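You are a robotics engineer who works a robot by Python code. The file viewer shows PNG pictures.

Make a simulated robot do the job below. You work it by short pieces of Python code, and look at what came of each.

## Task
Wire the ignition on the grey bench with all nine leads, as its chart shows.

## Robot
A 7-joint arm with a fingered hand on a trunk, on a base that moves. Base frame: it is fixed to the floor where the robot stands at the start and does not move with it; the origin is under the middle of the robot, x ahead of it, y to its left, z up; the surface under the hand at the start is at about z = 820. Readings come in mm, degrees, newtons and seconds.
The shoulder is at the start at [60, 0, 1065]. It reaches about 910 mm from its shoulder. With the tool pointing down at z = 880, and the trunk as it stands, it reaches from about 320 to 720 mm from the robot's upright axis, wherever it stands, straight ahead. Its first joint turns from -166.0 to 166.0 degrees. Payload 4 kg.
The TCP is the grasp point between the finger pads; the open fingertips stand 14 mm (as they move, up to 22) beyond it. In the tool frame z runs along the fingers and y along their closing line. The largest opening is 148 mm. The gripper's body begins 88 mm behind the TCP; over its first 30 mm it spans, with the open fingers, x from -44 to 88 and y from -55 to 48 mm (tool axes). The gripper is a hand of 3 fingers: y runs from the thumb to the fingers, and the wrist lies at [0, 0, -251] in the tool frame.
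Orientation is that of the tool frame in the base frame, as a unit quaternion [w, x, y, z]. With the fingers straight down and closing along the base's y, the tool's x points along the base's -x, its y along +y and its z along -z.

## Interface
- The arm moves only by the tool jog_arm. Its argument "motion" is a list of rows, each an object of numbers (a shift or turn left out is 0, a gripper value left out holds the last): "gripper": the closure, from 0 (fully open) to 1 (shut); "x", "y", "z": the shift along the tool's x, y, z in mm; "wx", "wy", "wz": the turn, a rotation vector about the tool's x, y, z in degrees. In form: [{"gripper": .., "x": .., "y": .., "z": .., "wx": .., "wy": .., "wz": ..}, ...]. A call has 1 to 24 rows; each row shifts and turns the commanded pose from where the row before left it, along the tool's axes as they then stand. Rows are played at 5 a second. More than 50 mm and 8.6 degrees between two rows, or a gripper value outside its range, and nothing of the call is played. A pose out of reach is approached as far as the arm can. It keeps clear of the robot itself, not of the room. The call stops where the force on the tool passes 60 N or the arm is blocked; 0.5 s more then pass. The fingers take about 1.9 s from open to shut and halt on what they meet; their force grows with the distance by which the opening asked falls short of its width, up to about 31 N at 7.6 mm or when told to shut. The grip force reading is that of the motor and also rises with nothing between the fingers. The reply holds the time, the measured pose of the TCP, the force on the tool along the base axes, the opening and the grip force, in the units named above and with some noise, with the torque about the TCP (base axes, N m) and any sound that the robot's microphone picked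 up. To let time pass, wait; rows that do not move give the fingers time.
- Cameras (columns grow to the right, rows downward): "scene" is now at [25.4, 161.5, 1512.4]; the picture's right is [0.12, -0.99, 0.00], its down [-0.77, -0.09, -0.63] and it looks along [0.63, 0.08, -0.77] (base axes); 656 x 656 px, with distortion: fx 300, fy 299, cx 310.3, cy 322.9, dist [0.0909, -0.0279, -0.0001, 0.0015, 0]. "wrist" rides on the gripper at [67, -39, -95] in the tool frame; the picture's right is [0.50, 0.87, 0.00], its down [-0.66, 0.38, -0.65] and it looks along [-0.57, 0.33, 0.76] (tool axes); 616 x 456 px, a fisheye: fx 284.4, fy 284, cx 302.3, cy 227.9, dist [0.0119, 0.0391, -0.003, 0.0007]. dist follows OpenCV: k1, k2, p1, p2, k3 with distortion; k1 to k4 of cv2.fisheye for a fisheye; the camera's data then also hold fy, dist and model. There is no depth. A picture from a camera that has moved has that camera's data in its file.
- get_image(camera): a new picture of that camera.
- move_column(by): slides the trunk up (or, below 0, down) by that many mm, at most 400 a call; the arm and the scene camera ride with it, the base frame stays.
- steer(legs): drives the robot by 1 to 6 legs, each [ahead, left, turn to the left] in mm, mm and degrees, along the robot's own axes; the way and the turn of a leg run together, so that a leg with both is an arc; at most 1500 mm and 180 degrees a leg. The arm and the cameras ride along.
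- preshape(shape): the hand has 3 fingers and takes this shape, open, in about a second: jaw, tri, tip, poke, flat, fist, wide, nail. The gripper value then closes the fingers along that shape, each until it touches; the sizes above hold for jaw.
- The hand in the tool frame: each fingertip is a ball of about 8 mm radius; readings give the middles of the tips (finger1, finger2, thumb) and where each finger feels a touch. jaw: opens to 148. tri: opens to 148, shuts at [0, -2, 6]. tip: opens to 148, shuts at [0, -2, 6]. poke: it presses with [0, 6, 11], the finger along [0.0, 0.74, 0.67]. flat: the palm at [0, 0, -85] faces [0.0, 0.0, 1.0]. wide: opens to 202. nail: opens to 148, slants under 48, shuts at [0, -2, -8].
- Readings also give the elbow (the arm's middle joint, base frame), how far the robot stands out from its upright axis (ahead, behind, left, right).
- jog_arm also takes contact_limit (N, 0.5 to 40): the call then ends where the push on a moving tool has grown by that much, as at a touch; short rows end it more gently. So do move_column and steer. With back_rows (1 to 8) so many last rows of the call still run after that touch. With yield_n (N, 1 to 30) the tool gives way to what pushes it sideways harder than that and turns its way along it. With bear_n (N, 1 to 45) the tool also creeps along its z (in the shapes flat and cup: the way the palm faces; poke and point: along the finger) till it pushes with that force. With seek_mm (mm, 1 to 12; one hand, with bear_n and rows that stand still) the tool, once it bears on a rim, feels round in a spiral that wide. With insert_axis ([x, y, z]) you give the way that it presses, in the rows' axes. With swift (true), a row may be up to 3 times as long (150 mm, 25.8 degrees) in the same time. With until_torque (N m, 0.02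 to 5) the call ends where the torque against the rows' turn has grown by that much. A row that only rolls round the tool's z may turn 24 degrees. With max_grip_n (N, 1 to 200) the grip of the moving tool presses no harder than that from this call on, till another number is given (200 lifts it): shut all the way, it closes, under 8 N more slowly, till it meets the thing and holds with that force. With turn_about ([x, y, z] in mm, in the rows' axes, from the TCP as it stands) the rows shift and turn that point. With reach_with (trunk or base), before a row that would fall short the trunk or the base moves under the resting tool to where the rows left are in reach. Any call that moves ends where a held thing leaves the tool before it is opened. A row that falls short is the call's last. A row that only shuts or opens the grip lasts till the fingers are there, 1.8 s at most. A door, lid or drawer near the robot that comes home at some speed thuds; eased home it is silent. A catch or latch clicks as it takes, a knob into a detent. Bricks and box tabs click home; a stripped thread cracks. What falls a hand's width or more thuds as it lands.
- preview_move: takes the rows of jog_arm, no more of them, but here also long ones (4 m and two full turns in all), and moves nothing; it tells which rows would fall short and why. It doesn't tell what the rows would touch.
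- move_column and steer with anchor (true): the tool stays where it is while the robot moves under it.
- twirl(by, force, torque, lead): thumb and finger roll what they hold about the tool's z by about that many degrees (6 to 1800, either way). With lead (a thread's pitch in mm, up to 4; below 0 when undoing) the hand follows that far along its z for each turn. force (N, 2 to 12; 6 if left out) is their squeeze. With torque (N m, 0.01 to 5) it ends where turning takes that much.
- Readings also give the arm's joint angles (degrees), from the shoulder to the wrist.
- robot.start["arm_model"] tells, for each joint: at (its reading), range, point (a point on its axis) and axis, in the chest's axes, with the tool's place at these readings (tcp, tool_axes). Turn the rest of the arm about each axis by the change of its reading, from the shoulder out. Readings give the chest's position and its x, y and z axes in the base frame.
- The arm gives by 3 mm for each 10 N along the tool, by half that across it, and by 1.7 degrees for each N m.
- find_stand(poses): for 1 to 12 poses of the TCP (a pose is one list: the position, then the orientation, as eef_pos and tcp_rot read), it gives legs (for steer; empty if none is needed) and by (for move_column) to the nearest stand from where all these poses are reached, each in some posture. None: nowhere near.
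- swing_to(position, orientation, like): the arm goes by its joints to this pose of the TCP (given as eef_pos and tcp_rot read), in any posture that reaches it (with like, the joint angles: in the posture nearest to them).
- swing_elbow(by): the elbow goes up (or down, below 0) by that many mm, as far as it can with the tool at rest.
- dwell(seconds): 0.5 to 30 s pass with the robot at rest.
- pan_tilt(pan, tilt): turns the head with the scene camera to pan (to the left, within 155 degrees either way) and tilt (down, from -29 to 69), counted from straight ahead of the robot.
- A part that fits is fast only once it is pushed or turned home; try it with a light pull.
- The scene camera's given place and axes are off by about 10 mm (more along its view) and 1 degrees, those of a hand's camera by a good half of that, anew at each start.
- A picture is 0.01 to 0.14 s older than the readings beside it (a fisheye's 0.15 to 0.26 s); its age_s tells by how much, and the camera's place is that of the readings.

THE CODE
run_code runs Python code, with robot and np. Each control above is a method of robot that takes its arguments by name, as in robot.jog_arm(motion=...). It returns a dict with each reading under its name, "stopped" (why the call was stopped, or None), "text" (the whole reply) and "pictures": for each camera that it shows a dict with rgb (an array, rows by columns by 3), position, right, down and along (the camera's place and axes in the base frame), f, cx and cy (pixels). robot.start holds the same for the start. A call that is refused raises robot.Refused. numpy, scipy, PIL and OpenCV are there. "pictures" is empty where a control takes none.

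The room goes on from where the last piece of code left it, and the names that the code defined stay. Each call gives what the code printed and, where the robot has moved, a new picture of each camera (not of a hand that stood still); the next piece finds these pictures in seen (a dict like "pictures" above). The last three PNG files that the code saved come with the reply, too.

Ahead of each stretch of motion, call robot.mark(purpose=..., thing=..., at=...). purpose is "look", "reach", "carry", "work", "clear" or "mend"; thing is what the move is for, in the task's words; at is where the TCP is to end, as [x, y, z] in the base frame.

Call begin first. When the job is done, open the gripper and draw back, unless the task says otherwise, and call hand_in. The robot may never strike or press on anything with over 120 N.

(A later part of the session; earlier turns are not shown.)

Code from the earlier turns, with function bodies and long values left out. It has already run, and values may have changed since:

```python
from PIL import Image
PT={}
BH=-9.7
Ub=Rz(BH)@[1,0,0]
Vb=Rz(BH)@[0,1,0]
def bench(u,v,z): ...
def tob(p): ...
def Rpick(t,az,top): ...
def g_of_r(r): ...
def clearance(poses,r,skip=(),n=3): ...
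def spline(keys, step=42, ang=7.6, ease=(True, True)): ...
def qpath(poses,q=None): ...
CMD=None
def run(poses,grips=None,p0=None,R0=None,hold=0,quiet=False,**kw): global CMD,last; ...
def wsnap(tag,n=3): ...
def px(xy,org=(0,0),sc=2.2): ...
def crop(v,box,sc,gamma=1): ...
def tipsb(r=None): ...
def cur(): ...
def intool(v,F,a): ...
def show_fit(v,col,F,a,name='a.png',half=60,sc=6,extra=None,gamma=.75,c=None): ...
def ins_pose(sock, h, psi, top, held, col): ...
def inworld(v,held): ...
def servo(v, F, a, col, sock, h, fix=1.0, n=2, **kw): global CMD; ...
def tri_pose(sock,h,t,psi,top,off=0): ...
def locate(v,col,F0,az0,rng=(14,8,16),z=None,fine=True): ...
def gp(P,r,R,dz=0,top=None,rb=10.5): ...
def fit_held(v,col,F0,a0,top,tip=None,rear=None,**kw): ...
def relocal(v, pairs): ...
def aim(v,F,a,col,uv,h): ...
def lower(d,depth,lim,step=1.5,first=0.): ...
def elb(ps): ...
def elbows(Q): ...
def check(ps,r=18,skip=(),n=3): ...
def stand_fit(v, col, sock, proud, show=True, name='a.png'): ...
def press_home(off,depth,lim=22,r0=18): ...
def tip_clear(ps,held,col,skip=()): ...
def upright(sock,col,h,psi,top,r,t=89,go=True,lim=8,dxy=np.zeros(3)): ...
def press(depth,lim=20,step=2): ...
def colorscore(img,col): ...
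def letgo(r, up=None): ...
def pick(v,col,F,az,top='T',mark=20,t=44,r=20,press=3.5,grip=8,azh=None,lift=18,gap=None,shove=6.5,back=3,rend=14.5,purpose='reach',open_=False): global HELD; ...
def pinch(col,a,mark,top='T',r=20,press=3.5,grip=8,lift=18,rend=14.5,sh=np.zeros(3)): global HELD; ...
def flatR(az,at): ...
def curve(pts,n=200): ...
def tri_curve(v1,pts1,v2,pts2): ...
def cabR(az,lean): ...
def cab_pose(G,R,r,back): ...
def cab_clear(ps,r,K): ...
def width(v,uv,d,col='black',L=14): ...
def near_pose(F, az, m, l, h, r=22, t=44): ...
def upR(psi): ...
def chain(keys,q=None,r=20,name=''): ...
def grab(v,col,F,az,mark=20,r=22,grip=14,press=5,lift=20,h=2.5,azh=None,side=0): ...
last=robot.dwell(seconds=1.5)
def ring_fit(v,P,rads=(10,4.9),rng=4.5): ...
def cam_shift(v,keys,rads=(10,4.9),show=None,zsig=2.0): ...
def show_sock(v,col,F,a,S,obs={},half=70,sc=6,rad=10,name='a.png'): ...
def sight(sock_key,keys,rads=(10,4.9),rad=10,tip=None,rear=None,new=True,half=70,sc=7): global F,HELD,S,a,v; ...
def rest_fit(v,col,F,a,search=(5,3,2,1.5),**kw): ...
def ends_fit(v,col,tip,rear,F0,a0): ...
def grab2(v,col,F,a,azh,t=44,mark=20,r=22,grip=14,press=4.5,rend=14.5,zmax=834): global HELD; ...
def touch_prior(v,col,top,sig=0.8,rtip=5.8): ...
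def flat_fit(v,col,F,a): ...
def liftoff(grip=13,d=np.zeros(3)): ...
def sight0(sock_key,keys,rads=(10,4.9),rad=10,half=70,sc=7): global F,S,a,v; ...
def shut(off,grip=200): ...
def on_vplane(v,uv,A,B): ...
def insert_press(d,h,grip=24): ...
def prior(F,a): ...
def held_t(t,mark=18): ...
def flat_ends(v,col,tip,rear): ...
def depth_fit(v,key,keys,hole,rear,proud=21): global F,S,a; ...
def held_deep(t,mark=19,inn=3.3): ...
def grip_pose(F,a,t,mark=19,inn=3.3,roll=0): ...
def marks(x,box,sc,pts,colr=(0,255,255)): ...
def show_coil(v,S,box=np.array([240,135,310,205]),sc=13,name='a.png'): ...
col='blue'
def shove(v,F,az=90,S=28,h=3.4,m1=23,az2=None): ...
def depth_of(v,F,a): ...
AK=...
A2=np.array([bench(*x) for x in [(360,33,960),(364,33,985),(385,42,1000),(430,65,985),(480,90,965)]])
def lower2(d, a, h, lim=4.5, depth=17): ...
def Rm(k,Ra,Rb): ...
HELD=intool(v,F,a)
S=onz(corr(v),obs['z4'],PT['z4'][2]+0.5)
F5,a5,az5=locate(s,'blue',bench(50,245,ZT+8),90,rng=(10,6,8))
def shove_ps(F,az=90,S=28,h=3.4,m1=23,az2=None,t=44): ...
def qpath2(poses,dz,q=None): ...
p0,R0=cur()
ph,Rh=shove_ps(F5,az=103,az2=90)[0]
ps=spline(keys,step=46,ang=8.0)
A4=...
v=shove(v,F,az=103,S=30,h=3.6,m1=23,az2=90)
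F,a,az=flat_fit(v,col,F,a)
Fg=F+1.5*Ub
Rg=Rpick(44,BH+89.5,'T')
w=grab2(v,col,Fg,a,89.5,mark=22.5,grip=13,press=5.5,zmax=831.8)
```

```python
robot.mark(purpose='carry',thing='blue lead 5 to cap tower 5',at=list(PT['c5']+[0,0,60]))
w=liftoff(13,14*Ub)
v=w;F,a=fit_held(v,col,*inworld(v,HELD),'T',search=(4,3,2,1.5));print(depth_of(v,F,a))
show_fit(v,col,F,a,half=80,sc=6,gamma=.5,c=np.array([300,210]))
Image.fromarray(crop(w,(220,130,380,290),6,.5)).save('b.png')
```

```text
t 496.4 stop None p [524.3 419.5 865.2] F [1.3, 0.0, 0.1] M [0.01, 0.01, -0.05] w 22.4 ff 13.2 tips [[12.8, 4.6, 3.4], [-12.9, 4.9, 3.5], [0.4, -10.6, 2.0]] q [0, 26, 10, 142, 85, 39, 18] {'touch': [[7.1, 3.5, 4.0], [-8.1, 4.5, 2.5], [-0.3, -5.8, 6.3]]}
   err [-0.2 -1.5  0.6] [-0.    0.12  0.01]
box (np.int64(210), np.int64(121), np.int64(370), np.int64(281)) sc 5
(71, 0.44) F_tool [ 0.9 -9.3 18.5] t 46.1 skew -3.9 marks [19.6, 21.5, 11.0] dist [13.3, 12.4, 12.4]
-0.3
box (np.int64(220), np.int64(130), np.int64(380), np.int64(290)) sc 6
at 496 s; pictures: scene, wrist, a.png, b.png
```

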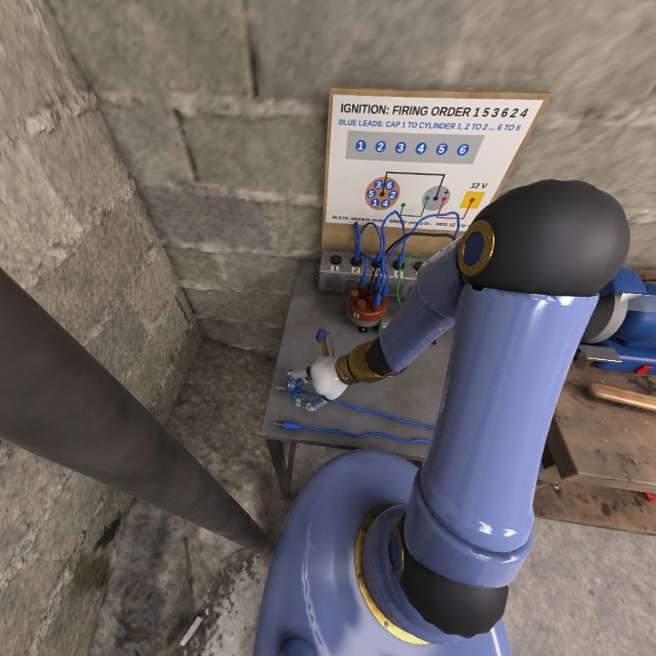

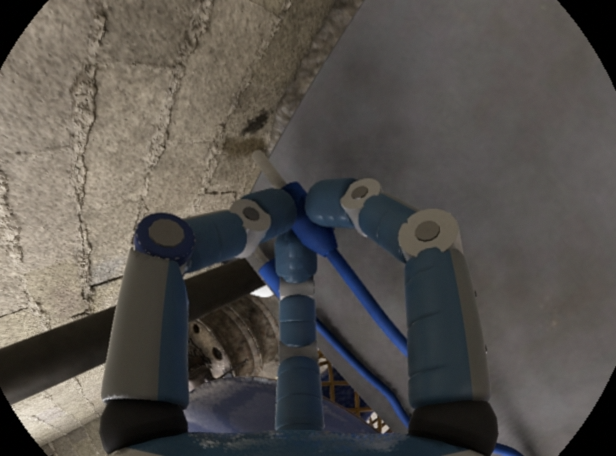

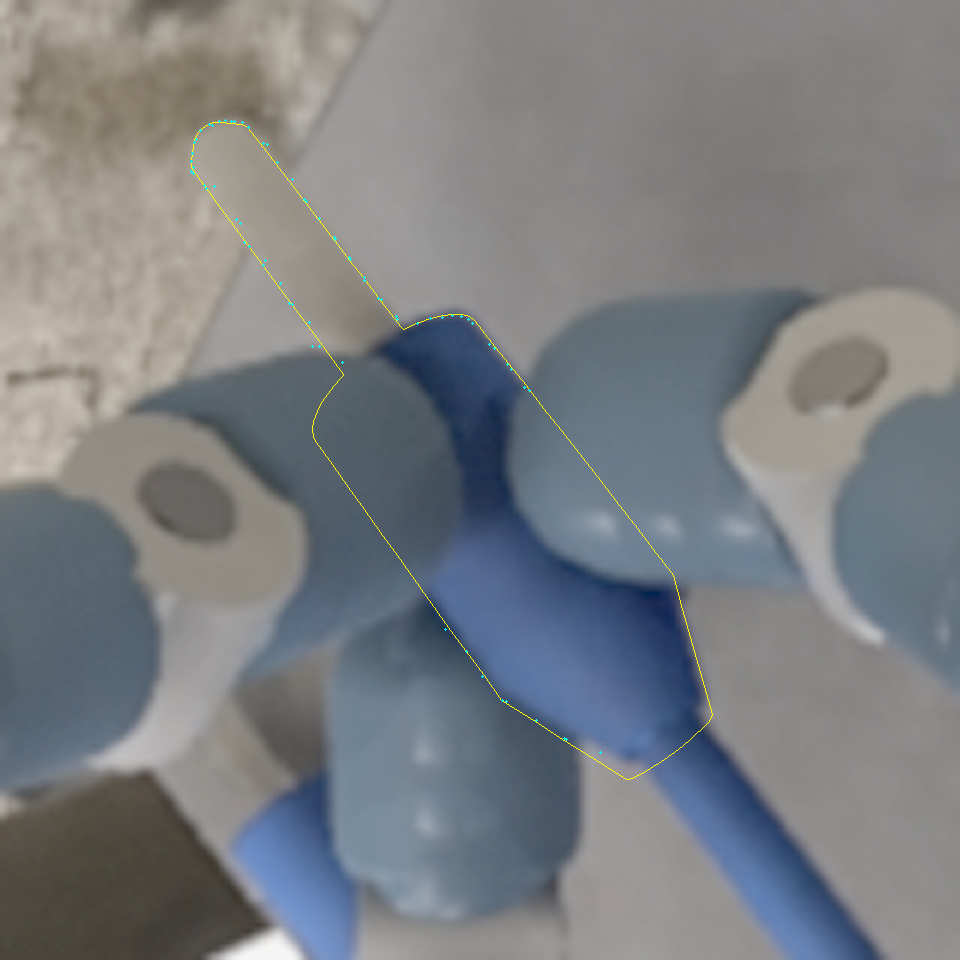

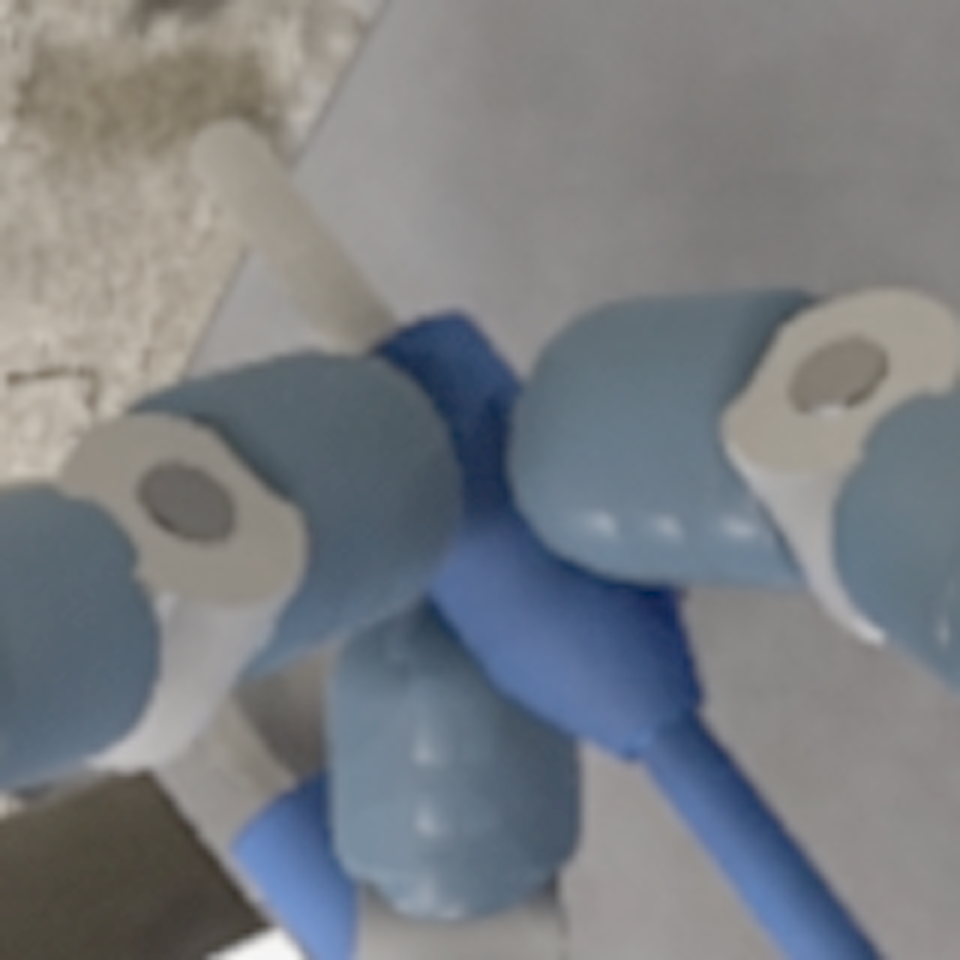

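```python
HELD=intool(v,F,a);p0,R0=CMD
def tract(ps,held,r0,L=405):
    r=np.array(r0,float);out=[]
    for p,R in ps:
        b=tob(p+R@(held[0]-36*held[1]));h=b[2]-826;ax=R@held[1]
        Lh=np.sqrt(max(L**2-h**2,1));d=np.linalg.norm(b[:2]-r)
        if d>Lh: r=r+(b[:2]-r)*(d-Lh)/d
        out.append(np.r_[r,np.linalg.norm(b[:2]-r)])
    return np.array(out)
psi=110
p1,R1=ins_pose(PT['c5'],12,psi,'T',HELD,col)
Rd=Rpick(44,BH+66,'T')
keys=[(p0,R0),(bench(180,250,885),Rpick(44,BH+80,'T')),(bench(280,276,900),Rpick(44,BH+70,'T')),(bench(345,288,920),Rd),(bench(352,262,965),Rm(.2,Rd,R1)),(bench(352,190,1000),Rm(.6,Rd,R1)),(p1+[0,0,8]-8*Ub+16*Vb,Rm(.95,Rd,R1)),(p1,R1)]
ps=spline(keys,step=42,ang=7.8);check(ps,14);print(qpath(ps)[:,[3,7]].round(0).T)
print(tip_clear(ps,HELD,col));T_=tract(ps,HELD,(50,-209));print(T_[::2].round(0).T,np.linalg.norm(T_[-1,:2]-tob(PT['c5'])[:2]))
for nm,K in (('AK',AK),('A4',A4),('A2',A2)): print(nm,cab_clear(ps,14,K))
A3=np.array([bench(393,90,960),bench(394,90,985),bench(410,92,1005),bench(450,95,990),bench(500,95,965)]);print(cab_clear(ps,14,A3))
pb,Rb=ins_pose(PT['c5'],-14,psi,'T',HELD,col);print(clearance([(pb,Rb)],14),cab_clear([(pb,Rb)],14,A3))
```

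```text
n 20 q end [-48.  49. -34.  72. -20.  71.  98.   0.] qmin [-48.  25. -34.  68. -20.  32.  22.] qmax [ -1.  49.  10. 140.  84.  74. 104.   0.] pole min 205.0 end 206.0 elbow [ 440.  405. 1262.]
[('plc3', (24.3, 19, 8)), ('plc0', (28.5, 19, 16)), ('table', (34.1, 0, 16))]
[[140. 134. 129. 122. 115. 108. 100.  95.  90.  84.  80.  76.  72.  70.  69.  68.  68.  69.  71.  72.]
 [  0.   0.   0.   0.   0.   0.   0.   0.   0.   0.   0.   0.   0.   0.   0.   0.   0.   0.   0.   0.]]
[(12.0, 'twc5', 19), (29.9, 'twc1', 19), (30.0, 'plc3', 19)]
[[  54.   64.   85.  115.  115.  115.  115.  115.  115.  115.]
 [-182. -145.  -98.  -53.  -52.  -52.  -52.  -52.  -52.  -52.]
 [ 403.  401.  399.  395.  380.  362.  341.  323.  309.  295.]] 293.7691203591907
AK [196.0, 170.0, 148.0, 133.0, 112.0, 90.0, 81.0, 98.0, 111.0, 116.0, 120.0, 118.0, 114.0, 109.0, 98.0, 85.0, 73.0, 59.0, 41.0, 25.0]
A4 [181.0, 157.0, 133.0, 111.0, 93.0, 74.0, 66.0, 81.0, 97.0, 110.0, 112.0, 113.0, 112.0, 112.0, 105.0, 97.0, 88.0, 75.0, 57.0, 47.0]
A2 [216.0, 194.0, 173.0, 154.0, 138.0, 123.0, 119.0, 137.0, 143.0, 139.0, 134.0, 130.0, 127.0, 123.0, 119.0, 110.0, 101.0, 90.0, 74.0, 60.0]
[214.0, 184.0, 158.0, 137.0, 122.0, 110.0, 99.0, 105.0, 107.0, 105.0, 99.0, 94.0, 91.0, 87.0, 82.0, 73.0, 63.0, 52.0, 36.0, 21.0]
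[('plc3', (12.7, 0, 8)), ('twc5', (13.9, 0, 0)), ('plc0', (16.9, 0, 16))] [20.0]
at 496 s; pictures: none, as the robot has not moved
```

```python
psi=118
p1,R1=ins_pose(PT['c5'],12,psi,'T',HELD,col)
keys=[(p0,R0),(bench(180,250,885),Rpick(44,BH+80,'T')),(bench(280,276,900),Rpick(44,BH+70,'T')),(bench(345,288,920),Rd),(bench(352,262,965),Rm(.2,Rd,R1)),(bench(352,190,1000),Rm(.6,Rd,R1)),(p1+[0,0,8]-8*Ub+16*Vb,Rm(.95,Rd,R1)),(p1,R1)]
ps=spline(keys,step=42,ang=7.8);check(ps,14);print(tip_clear(ps,HELD,col))
robot.mark(purpose='carry',thing='blue lead 5 to cap tower 5',at=list(p1))
run(ps,hold=2)
sight0('c5',['c5','c1'])
Image.fromarray(crop(v,(220,130,380,290),6,.5)).save('b.png')
```

```text
n 21 q end [-50.  45. -35.  80. -23.  63.  96.   0.] qmin [-50.  25. -35.  73. -23.  32.  22.] qmax [ -0.  45.  10. 140.  84.  67. 101.   0.] pole min 193.0 end 193.0 elbow [ 422.  406. 1281.]
[('plc3', (25.3, 20, 8)), ('plc0', (27.4, 20, 16)), ('table', (33.9, 0, 16))]
[(12.0, 'twc5', 20), (29.9, 'twc1', 20), (30.0, 'plc3', 20)]
t 501.3 stop None p [767.8 263.8 987.1] F [0.1, 0.8, -1.5] M [0.0, -0.01, -0.02] w 21.4 ff 12.9 tips [[12.1, 5.8, 2.7], [-13.8, 6.2, 2.9], [0.4, -11.0, 2.1]] q [-50, 44, -35, 80, -23, 63, 96] {'mean force': [-0.18, -0.56, -0.17], 'touch': [[7.0, 6.5, 2.7], [-7.8, 5.8, 3.6], [-0.1, -5.0, 6.1]]}
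   err [-0.1  0.4  1.3] [ 0.14 -0.14 -0.11]
c5 [0.2 2.6] 11.2 | c1 [0.  2.1] 13.4 | 
shift [ 0.   2.2 -0.1] res [ 0.2  0.2 -0.2 -0.2]
tip-S [-0.1 -1.8 13.4] [ 0.  0. -1.]
box (np.int64(193), np.int64(94), np.int64(333), np.int64(234)) 7
at 501 s; pictures: scene, wrist, a.png, b.png
```

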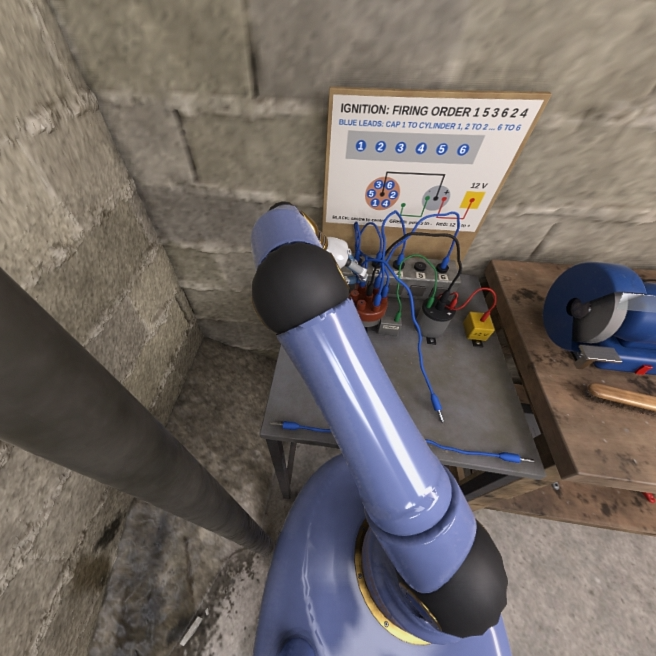

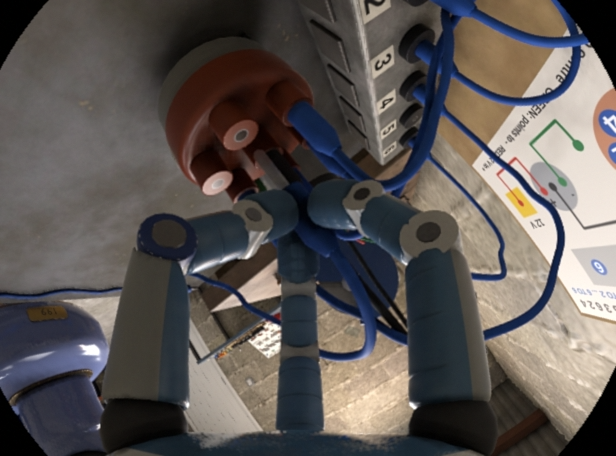

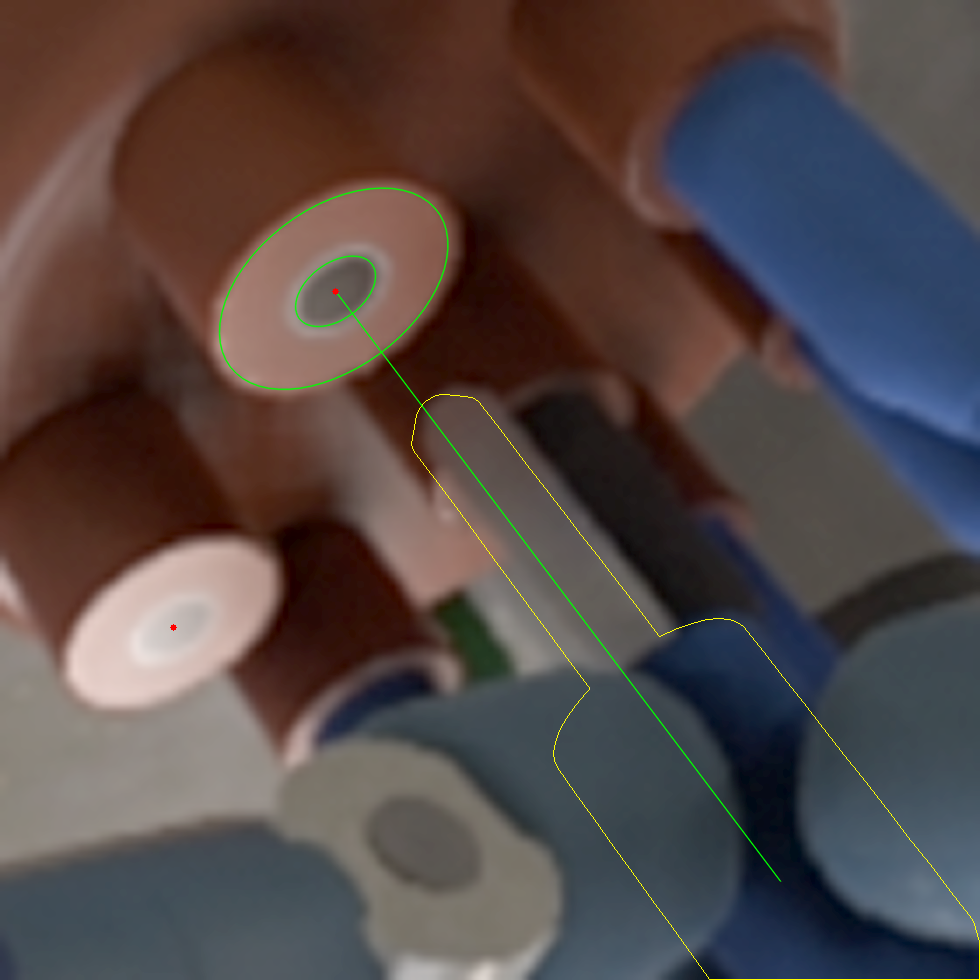

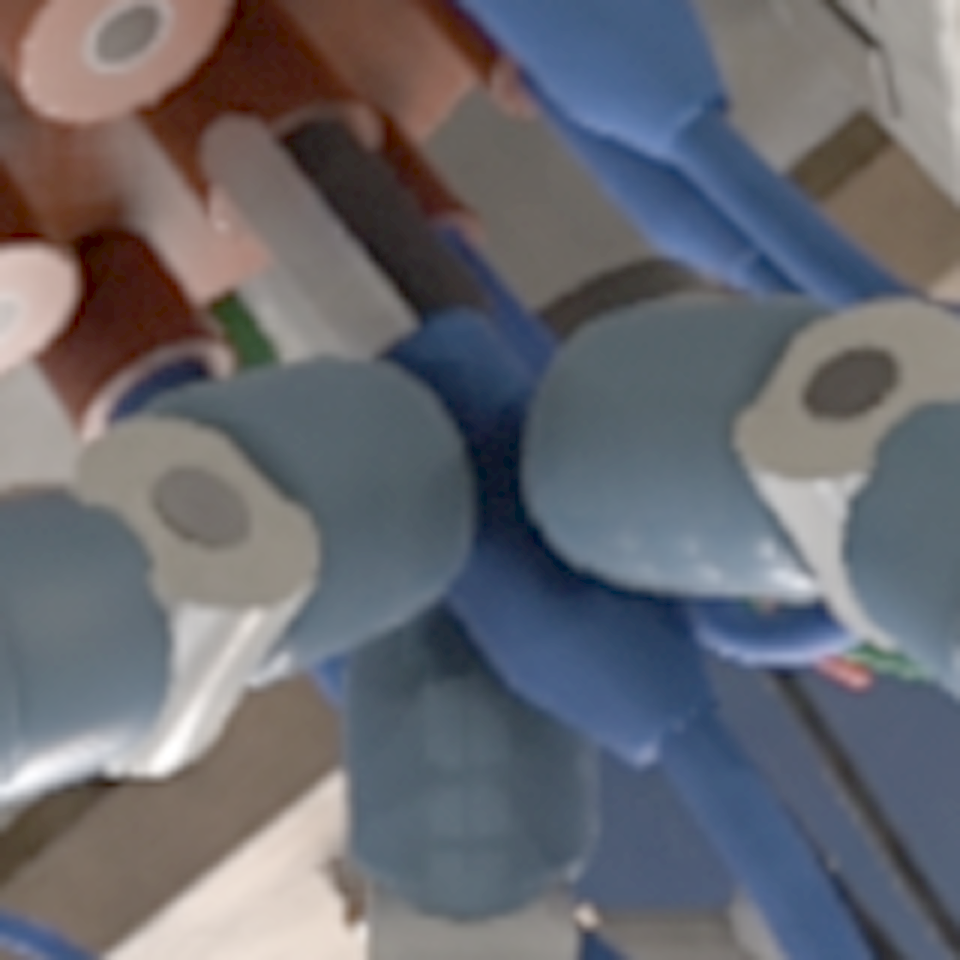

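```python
sight('c5',['c5','c1'],tip=px((238,144),(220,130),6),rear=px((678,735),(220,130),6),new=False);print(depth_of(v,F,a))
Image.open('a.png').save('b.png')
servo(v,F,a,col,S,3.5,fix=0,hold=2)
sight0('c5',['c5','c1'])
```

```text
c5 [0.2 2.6] 11.2 | c1 [0.  2.1] 13.4 | 
shift [ 0.   2.2 -0.1] res [ 0.2  0.2 -0.2 -0.2]
(67, 0.4) F_tool [ 0.7 -8.3 20.1] t 47.4 skew -3.7 marks [21.6, 23.4, 11.4] dist [12.9, 13.0, 14.2]
tip-S [ 0.4 -4.4 12.9] [ 0.01 -0.02 -1.  ]
box (np.int64(194), np.int64(93), np.int64(334), np.int64(233)) 7
-1.2
t 502.2 stop None p [766.1 267.1 976.5] F [0.3, 1.0, -0.3] M [-0.01, 0.02, 0.02] w 21.4 ff 13.3 tips [[12.1, 5.8, 2.7], [-13.8, 6.2, 2.9], [0.4, -11.0, 2.1]] q [-51, 46, -35, 80, -23, 62, 96] {'mean force': [-0.16, 0.43, -0.49], 'touch': [[7.0, 5.5, 2.3], [-8.0, 5.4, 2.9], [0.4, -5.0, 6.6]]}
   err [-1.2 -1.1 -1.2] [0.04 0.05 0.03]
c5 [-1.5  1.6] 8.5 | c1 [-1.3  1.3] 12.1 | 
shift [-1.7  0.9 -0.4] res [ 0.2  0.1 -0.2 -0.1]
tip-S [0.5 0.3 2.6] [ 0.01 -0.02 -1.  ]
box (np.int64(201), np.int64(101), np.int64(341), np.int64(241)) 7
at 502 s; pictures: scene, wrist, b.png, a.png
```

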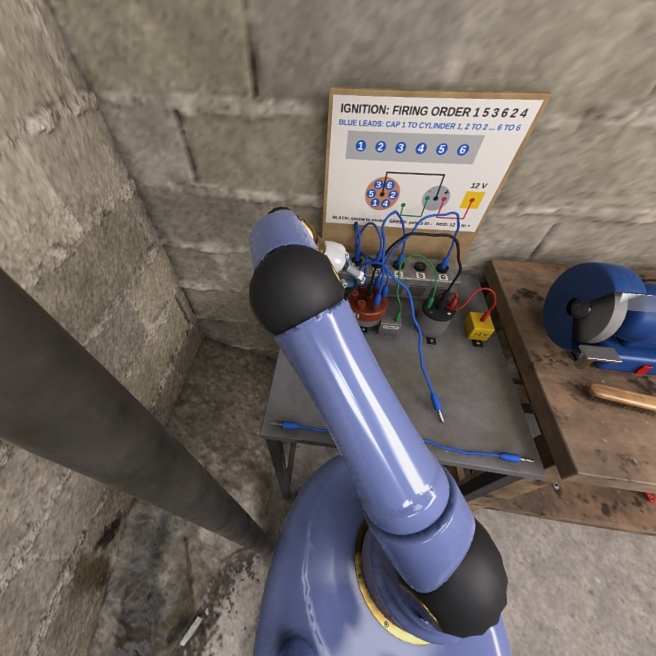

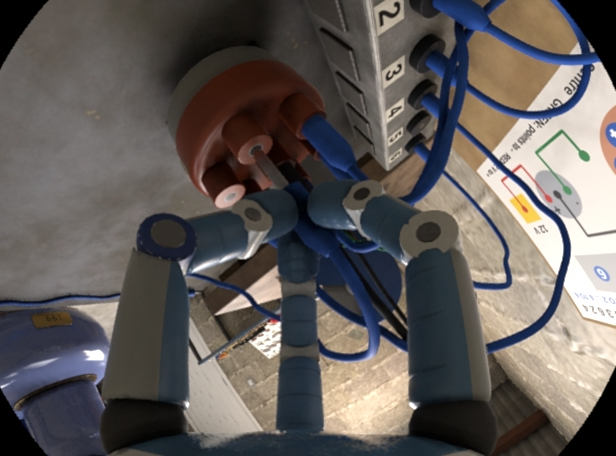

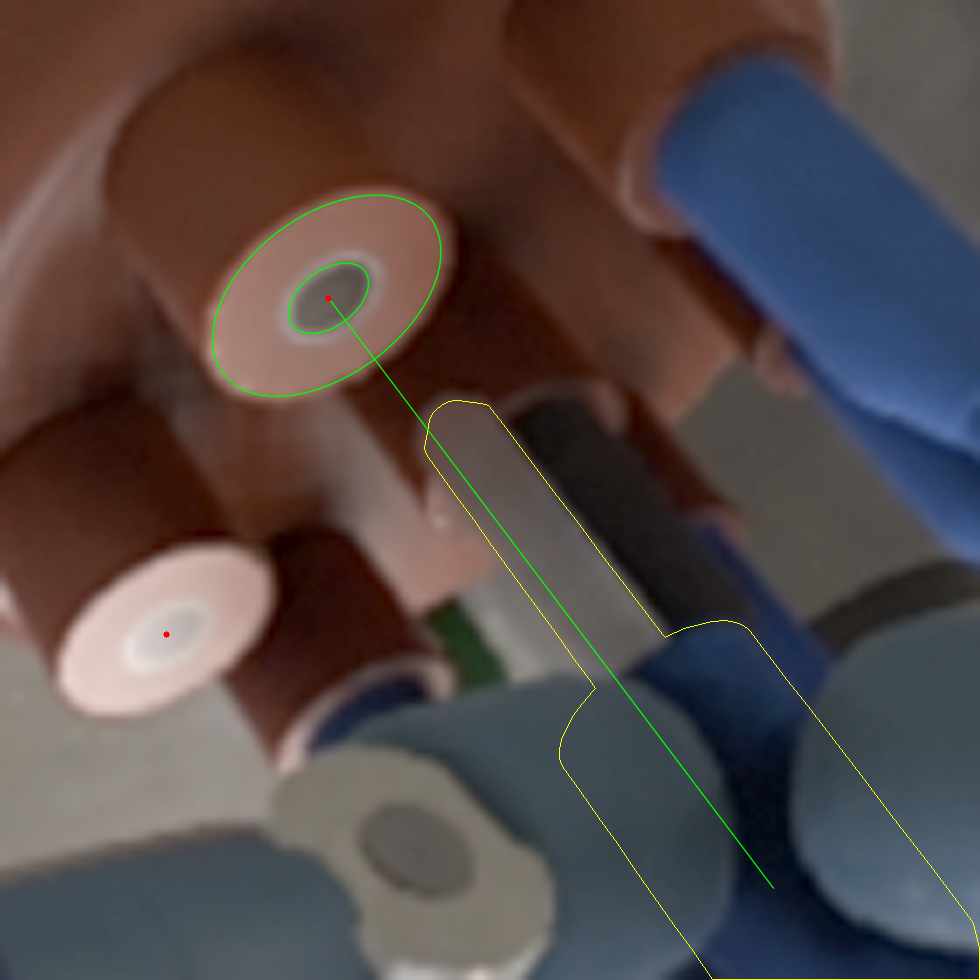

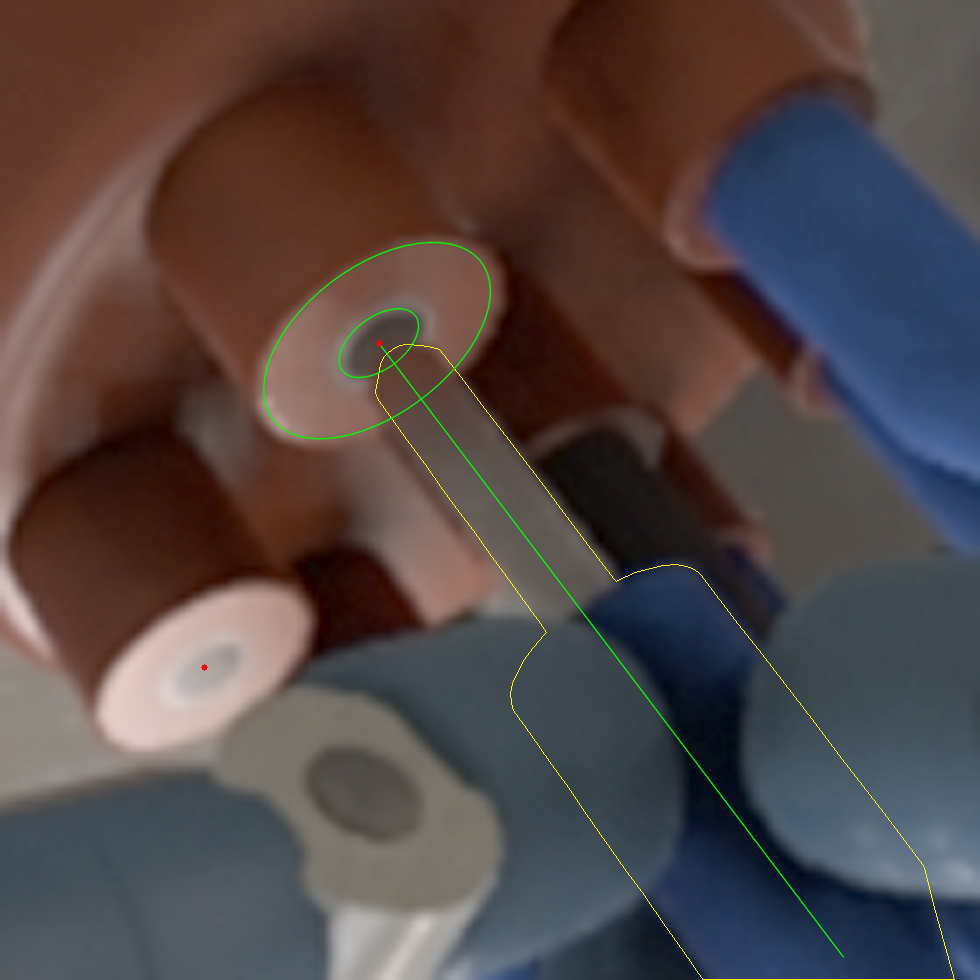

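```python
robot.mark(purpose='work',thing='blue lead 5: start the pin in cap tower 5',at=list(cur()[0]-[0,0,15]))
pa=cur()[0]
lower(np.array([-0.6,0.2,0]),19,4,step=2)
print(last['force'],last.get('touch'))
v=wsnap('c5in',3);Image.fromarray(crop(v,(220,130,380,290),6,.5)).save('b.png')
sh,obs=cam_shift(v,['c5','c1'],(10,4.9));F,a=inworld(v,HELD);S0=S.copy();print('tip-S',(F+30*a-S0).round(1));show_fit(v,col,F,a,half=80,sc=6,gamma=.5,c=np.array([300,210]))
```

```text
t 504.5 stop stopped in row 9: the force on the tool changed by as much as was asked; the commanded pose now lies on the row's line, as far along as the tool got p [766.1 266.2 965.2] F [-0.2, -0.8, 0.6] M [-0.01, -0.01, -0.01] w 21.4 ff 13.4 tips [[13.1, 4.0, 2.7], [-12.6, 4.9, 3.4], [-0.2, -9.2, 2.0]] q [-51, 46, -35, 81, -23, 61, 97] {'touch': [[7.1, 4.0, 2.6], [-8.0, 5.2, 3.4], [0.4, -4.1, 5.4]], 'stopped in row 9': "the force on the tool changed by as much as was asked; the commanded pose now lies on the row's line, as far along as the tool got"}
   err [-0.1 -1.6  8.5] [-0.05 -0.01 -0.05]
moved [ -0.5  -0.9 -11.4]
[-0.2, -0.8, 0.6] [[7.1, 4.0, 2.6], [-8.0, 5.2, 3.4], [0.4, -4.1, 5.4]]
c5 [-2.1 -0.8] 7.3 | c1 [-3.   0.4] 8.0 | 
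shift [-1.4  2.2  1.6] res [-0.6 -0.1  1.1  0. ]
tip-S [ 0.5 -0.7 -8.7]
box (np.int64(220), np.int64(130), np.int64(380), np.int64(290)) sc 6
at 505 s; pictures: scene, wrist, b.png, a.png
```

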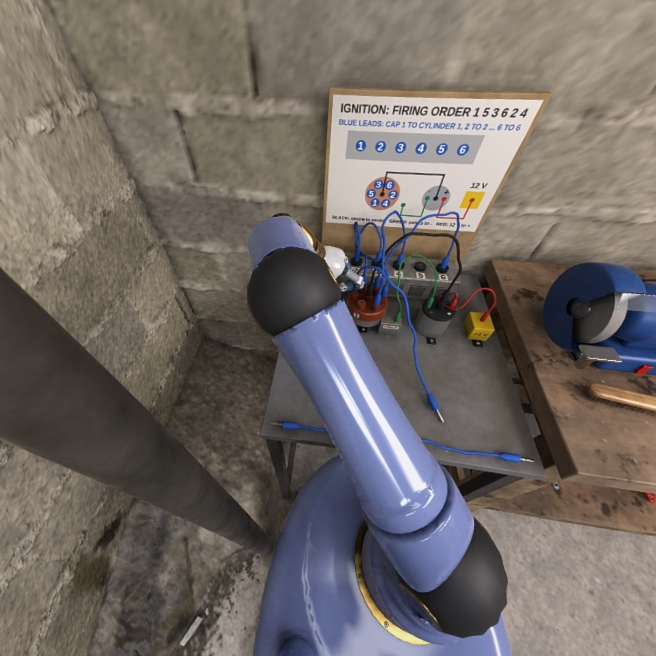

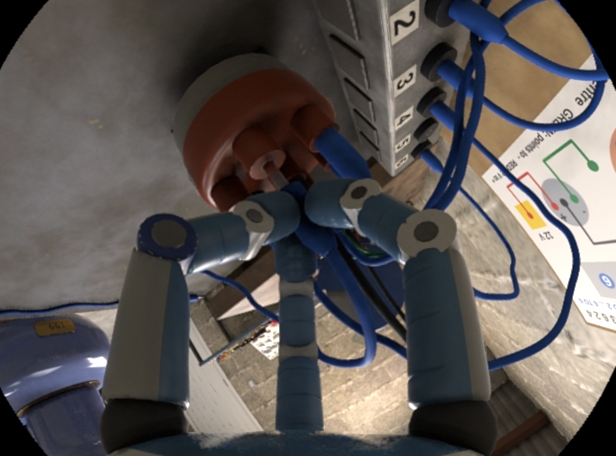

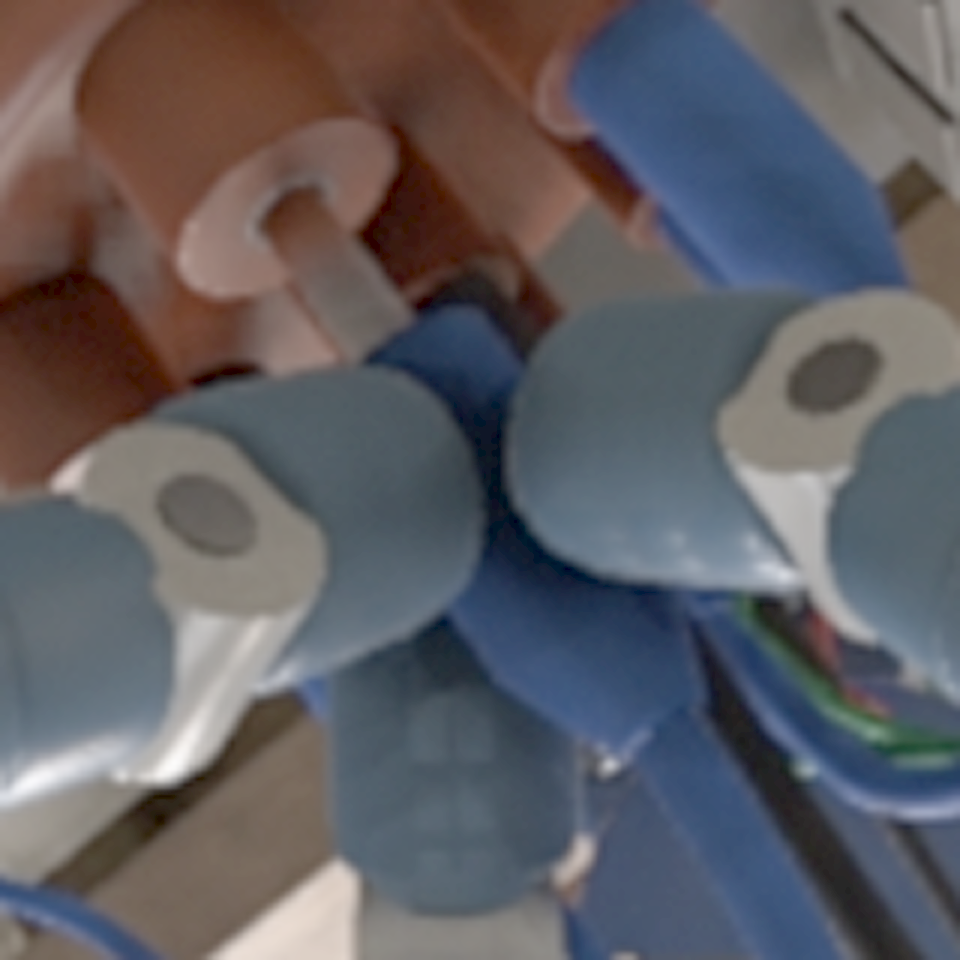

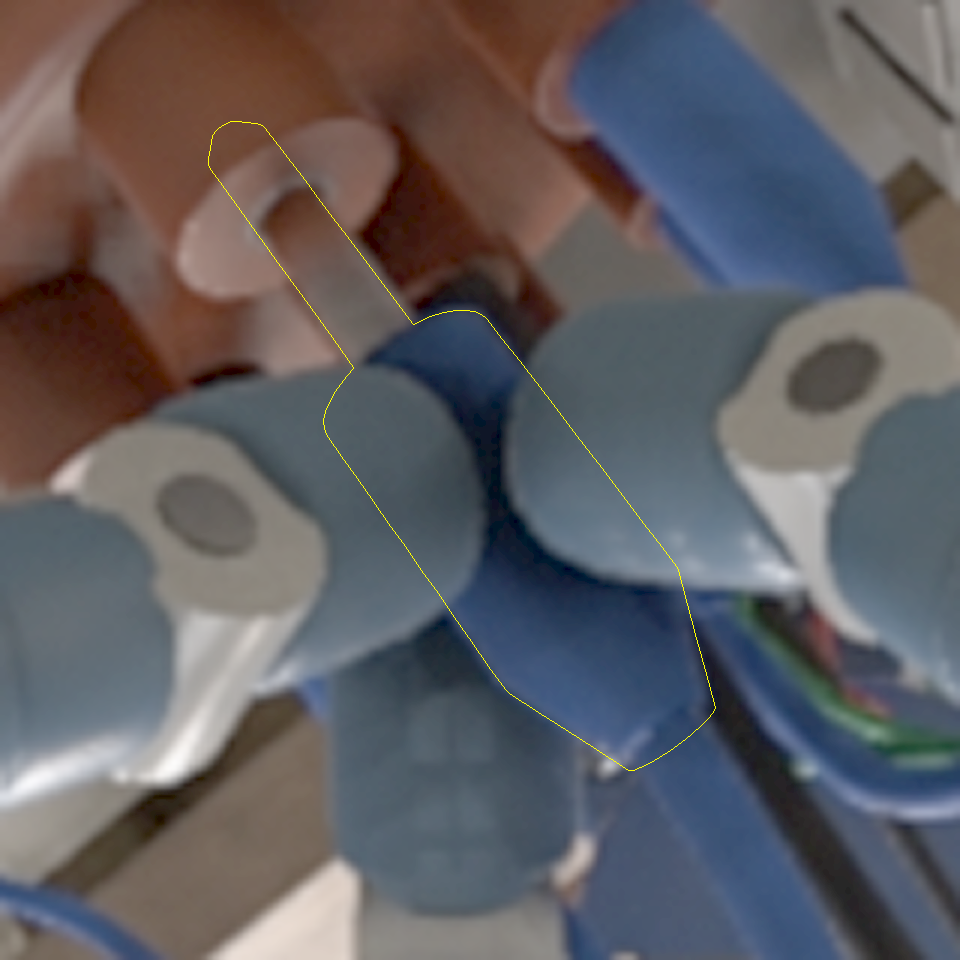

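```python
press(3.5,lim=6,step=1.75)
print(last['force'],last.get('touch'))
for ps_ in (110,120,130):
    upright(PT['c5'],col,38,ps_,'T',20,t=78,go=False,dxy=np.array([-1.6,1.0,0]))
```

```text
t 505.4 stop None p [765.1 267.4 963.9] F [1.1, -0.6, 4.5] M [-0.01, 0.02, -0.02] w 21.9 ff 13.2 tips [[12.7, 5.9, 3.3], [-13.4, 6.0, 3.5], [0.1, -8.0, 0.4]] q [-51, 47, -35, 81, -23, 61, 98] {'touch': [[6.7, 4.5, 2.9], [-8.2, 6.3, 3.5], [0.6, -3.2, 4.7]]}
   err [-0.4  0.1  2.1] [-0.1  -0.05 -0.07]
HEARD None moved [-1.3  0.5 -1.6]
[1.1, -0.6, 4.5] [[6.7, 4.5, 2.9], [-8.2, 6.3, 3.5], [0.6, -3.2, 4.7]]
n 6 q end [-29.  40. -22.  75.   2.  66.  81.   0.] qmin [-49.  40. -33.  75. -20.  61.  81.] qmax [-29.  46. -22.  81.   2.  66.  96.   0.] pole min 198.0 end 274.0 elbow [ 445.  320. 1300.]
[('plc3', (6.8, 5, 8)), ('plc0', (12.2, 5, 16)), ('twc5', (14.9, 0, 0))]
[0.5, 1.4, 2.2, 2.9, 3.6, 3.6]
n 6 q end [-28.  38. -19.  77.   0.  63.  73.   0.] qmin [-49.  38. -33.  77. -21.  60.  73.] qmax [-28.  45. -19.  81.   0.  63.  95.   0.] pole min 198.0 end 275.0 elbow [ 438.  314. 1308.]
[('plc0', (9.2, 5, 16)), ('plc3', (9.3, 5, 8)), ('twc5', (15.0, 0, 0))]
[0.4, 1.1, 1.9, 2.7, 3.5, 3.6]
n 6 q end [-26.  36. -17.  80.  -1.  60.  63.   0.] qmin [-49.  36. -33.  80. -21.  57.  63.] qmax [-26.  45. -17.  83.  -1.  60.  95.   0.] pole min 197.0 end 278.0 elbow [ 432.  307. 1315.]
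[('plc0', (6.6, 5, 16)), ('plc3', (12.3, 5, 8)), ('twc5', (15.0, 0, 0))]
[0.3, 0.9, 1.6, 2.5, 3.4, 3.6]
at 505 s; pictures: scene, wrist
```

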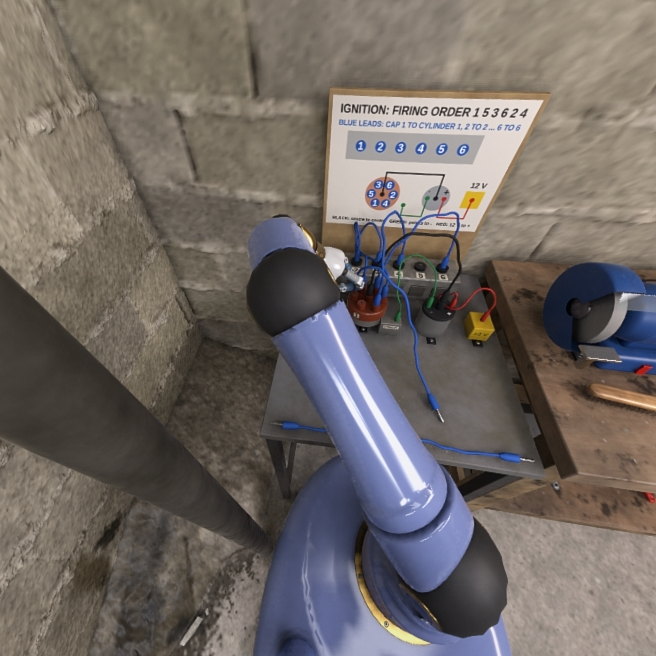

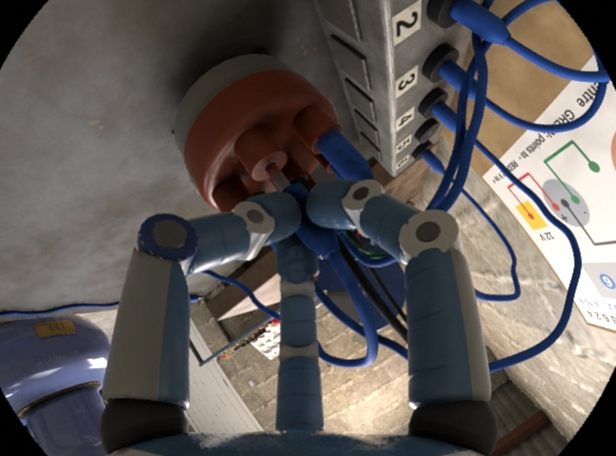

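```python
dxy=np.array([-1.6,1.0,0])
v=upright(PT['c5'],col,38,120,'T',20,t=78,dxy=dxy)
F,a,off=stand_fit(v,col,PT['c5']+dxy,20)
pe,Re=tri_pose(PT['c5'],18,78,120,'T');print(clearance([(pe,Re)],13))
```

```text
n 6 q end [-28.  38. -19.  77.   0.  63.  73.   0.] qmin [-49.  38. -33.  77. -21.  60.  73.] qmax [-28.  45. -19.  81.   0.  63.  95.   0.] pole min 198.0 end 275.0 elbow [ 438.  314. 1308.]
[('plc0', (9.2, 5, 16)), ('plc3', (9.3, 5, 8)), ('twc5', (15.0, 0, 0))]
[0.4, 1.1, 1.9, 2.7, 3.5, 3.6]
t 508.6 stop None p [767.8 261.3 966. ] F [-1.6, 1.6, -0.4] M [0.0, -0.02, -0.01] w 22.9 ff 0.0 tips [[13.8, 4.9, 3.1], [-13.6, 4.7, 2.7], [-0.8, -9.1, 1.1]] q [-28, 38, -19, 77, 0, 63, 72] {'touch': [[6.8, 5.0, 2.7], [-7.7, 6.3, 3.1], None]}
   err [ 0.5  1.7 -1.9] [0.05 0.1  0.06]
(26, 0.36) F-sock [ 3.   1.2 23.3] a [-0.02 -0.01 -1.  ] grip at 12.7 offset [ 2.8 -0.3 -0.1] tool [2.5 1.2 0.3]
box (np.int64(233), np.int64(133), np.int64(373), np.int64(273)) sc 5
[('twc5', (7.5, 0, 0)), ('plc3', (9.1, 0, 9)), ('plc0', (9.1, 0, 17))]
at 509 s; pictures: scene, wrist, a.png
```

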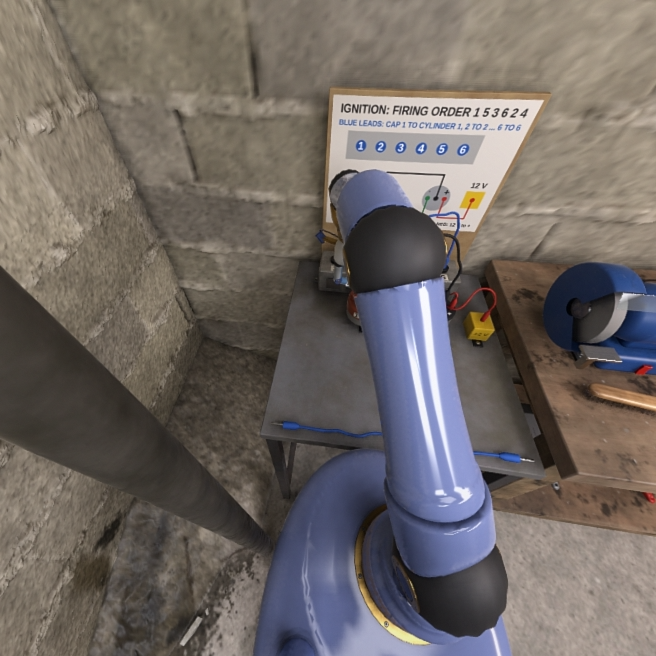

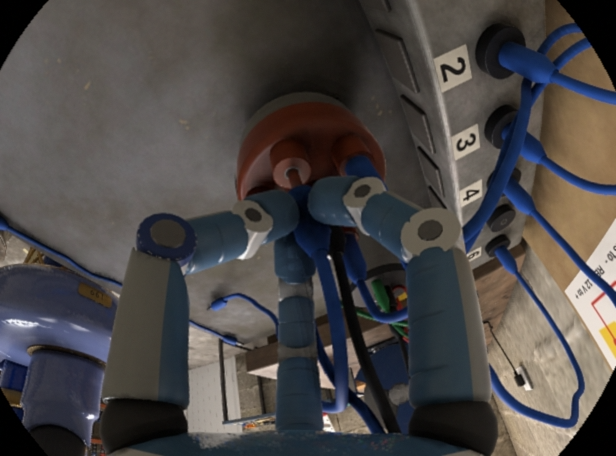

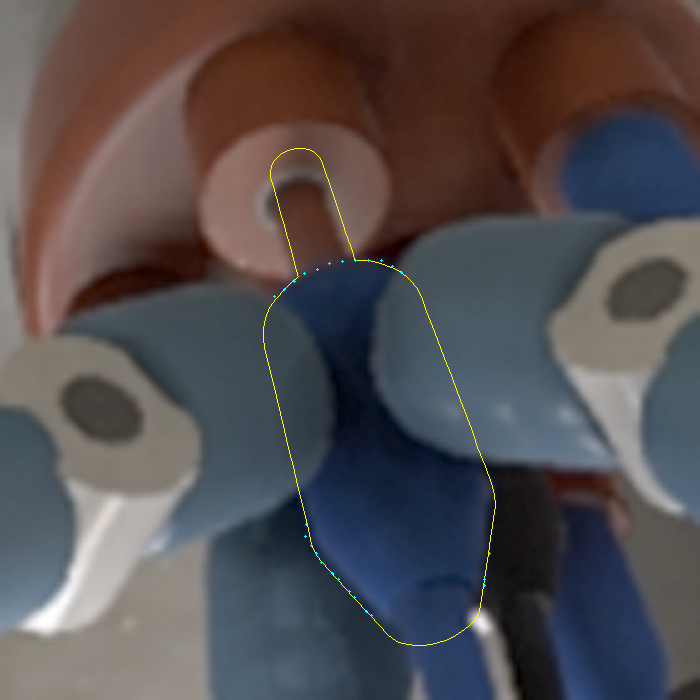

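```python
shut(0.3*off*[1,1,0],28)
press(30,lim=22,step=2.5)
print(last['force'],tipsb())
v=wsnap('c5p',3);Image.fromarray(crop(v,(200,110,400,310),5,.5)).save('a.png')
```

```text
shut [-1.1, 1.9, 0.7] 28.0 [None, [-9.7, 7.3, 4.3], [-0.5, -3.1, 7.2]] r [17.3 18.1  8.8] z [4.2 5.2 6.4]
t 512.4 stop stopped in row 10: the force on the tool changed by as much as was asked; the commanded pose now lies on the row's line, as far along as the tool got p [767.8 261.8 956.4] F [-1.8, 4.7, 2.4] M [0.02, 0.03, 0.0] w 17.1 ff 27.4 tips [[10.2, 5.4, 2.5], [-13.2, 6.5, 2.6], [-0.2, -6.2, 2.8]] q [-28, 38, -19, 78, 0, 61, 73] {'touch': [[5.8, 5.8, 1.5], [-8.3, 6.2, 2.2], [0.6, -3.0, 3.8]], 'stopped in row 10': "the force on the tool changed by as much as was asked; the commanded pose now lies on the row's line, as far along as the tool got"}
   err [ 0.8  1.1 17.5] [-0.03 -0.56  0.18]
HEARD None moved [-1.   0.4 -8.9]
[-1.8, 4.7, 2.4] [array([370.1, 113.3, 955.1]), array([350.4, 100.6, 955.1]), array([355.5, 117.9, 952.3])]
at 512 s; pictures: scene, wrist, a.png
```

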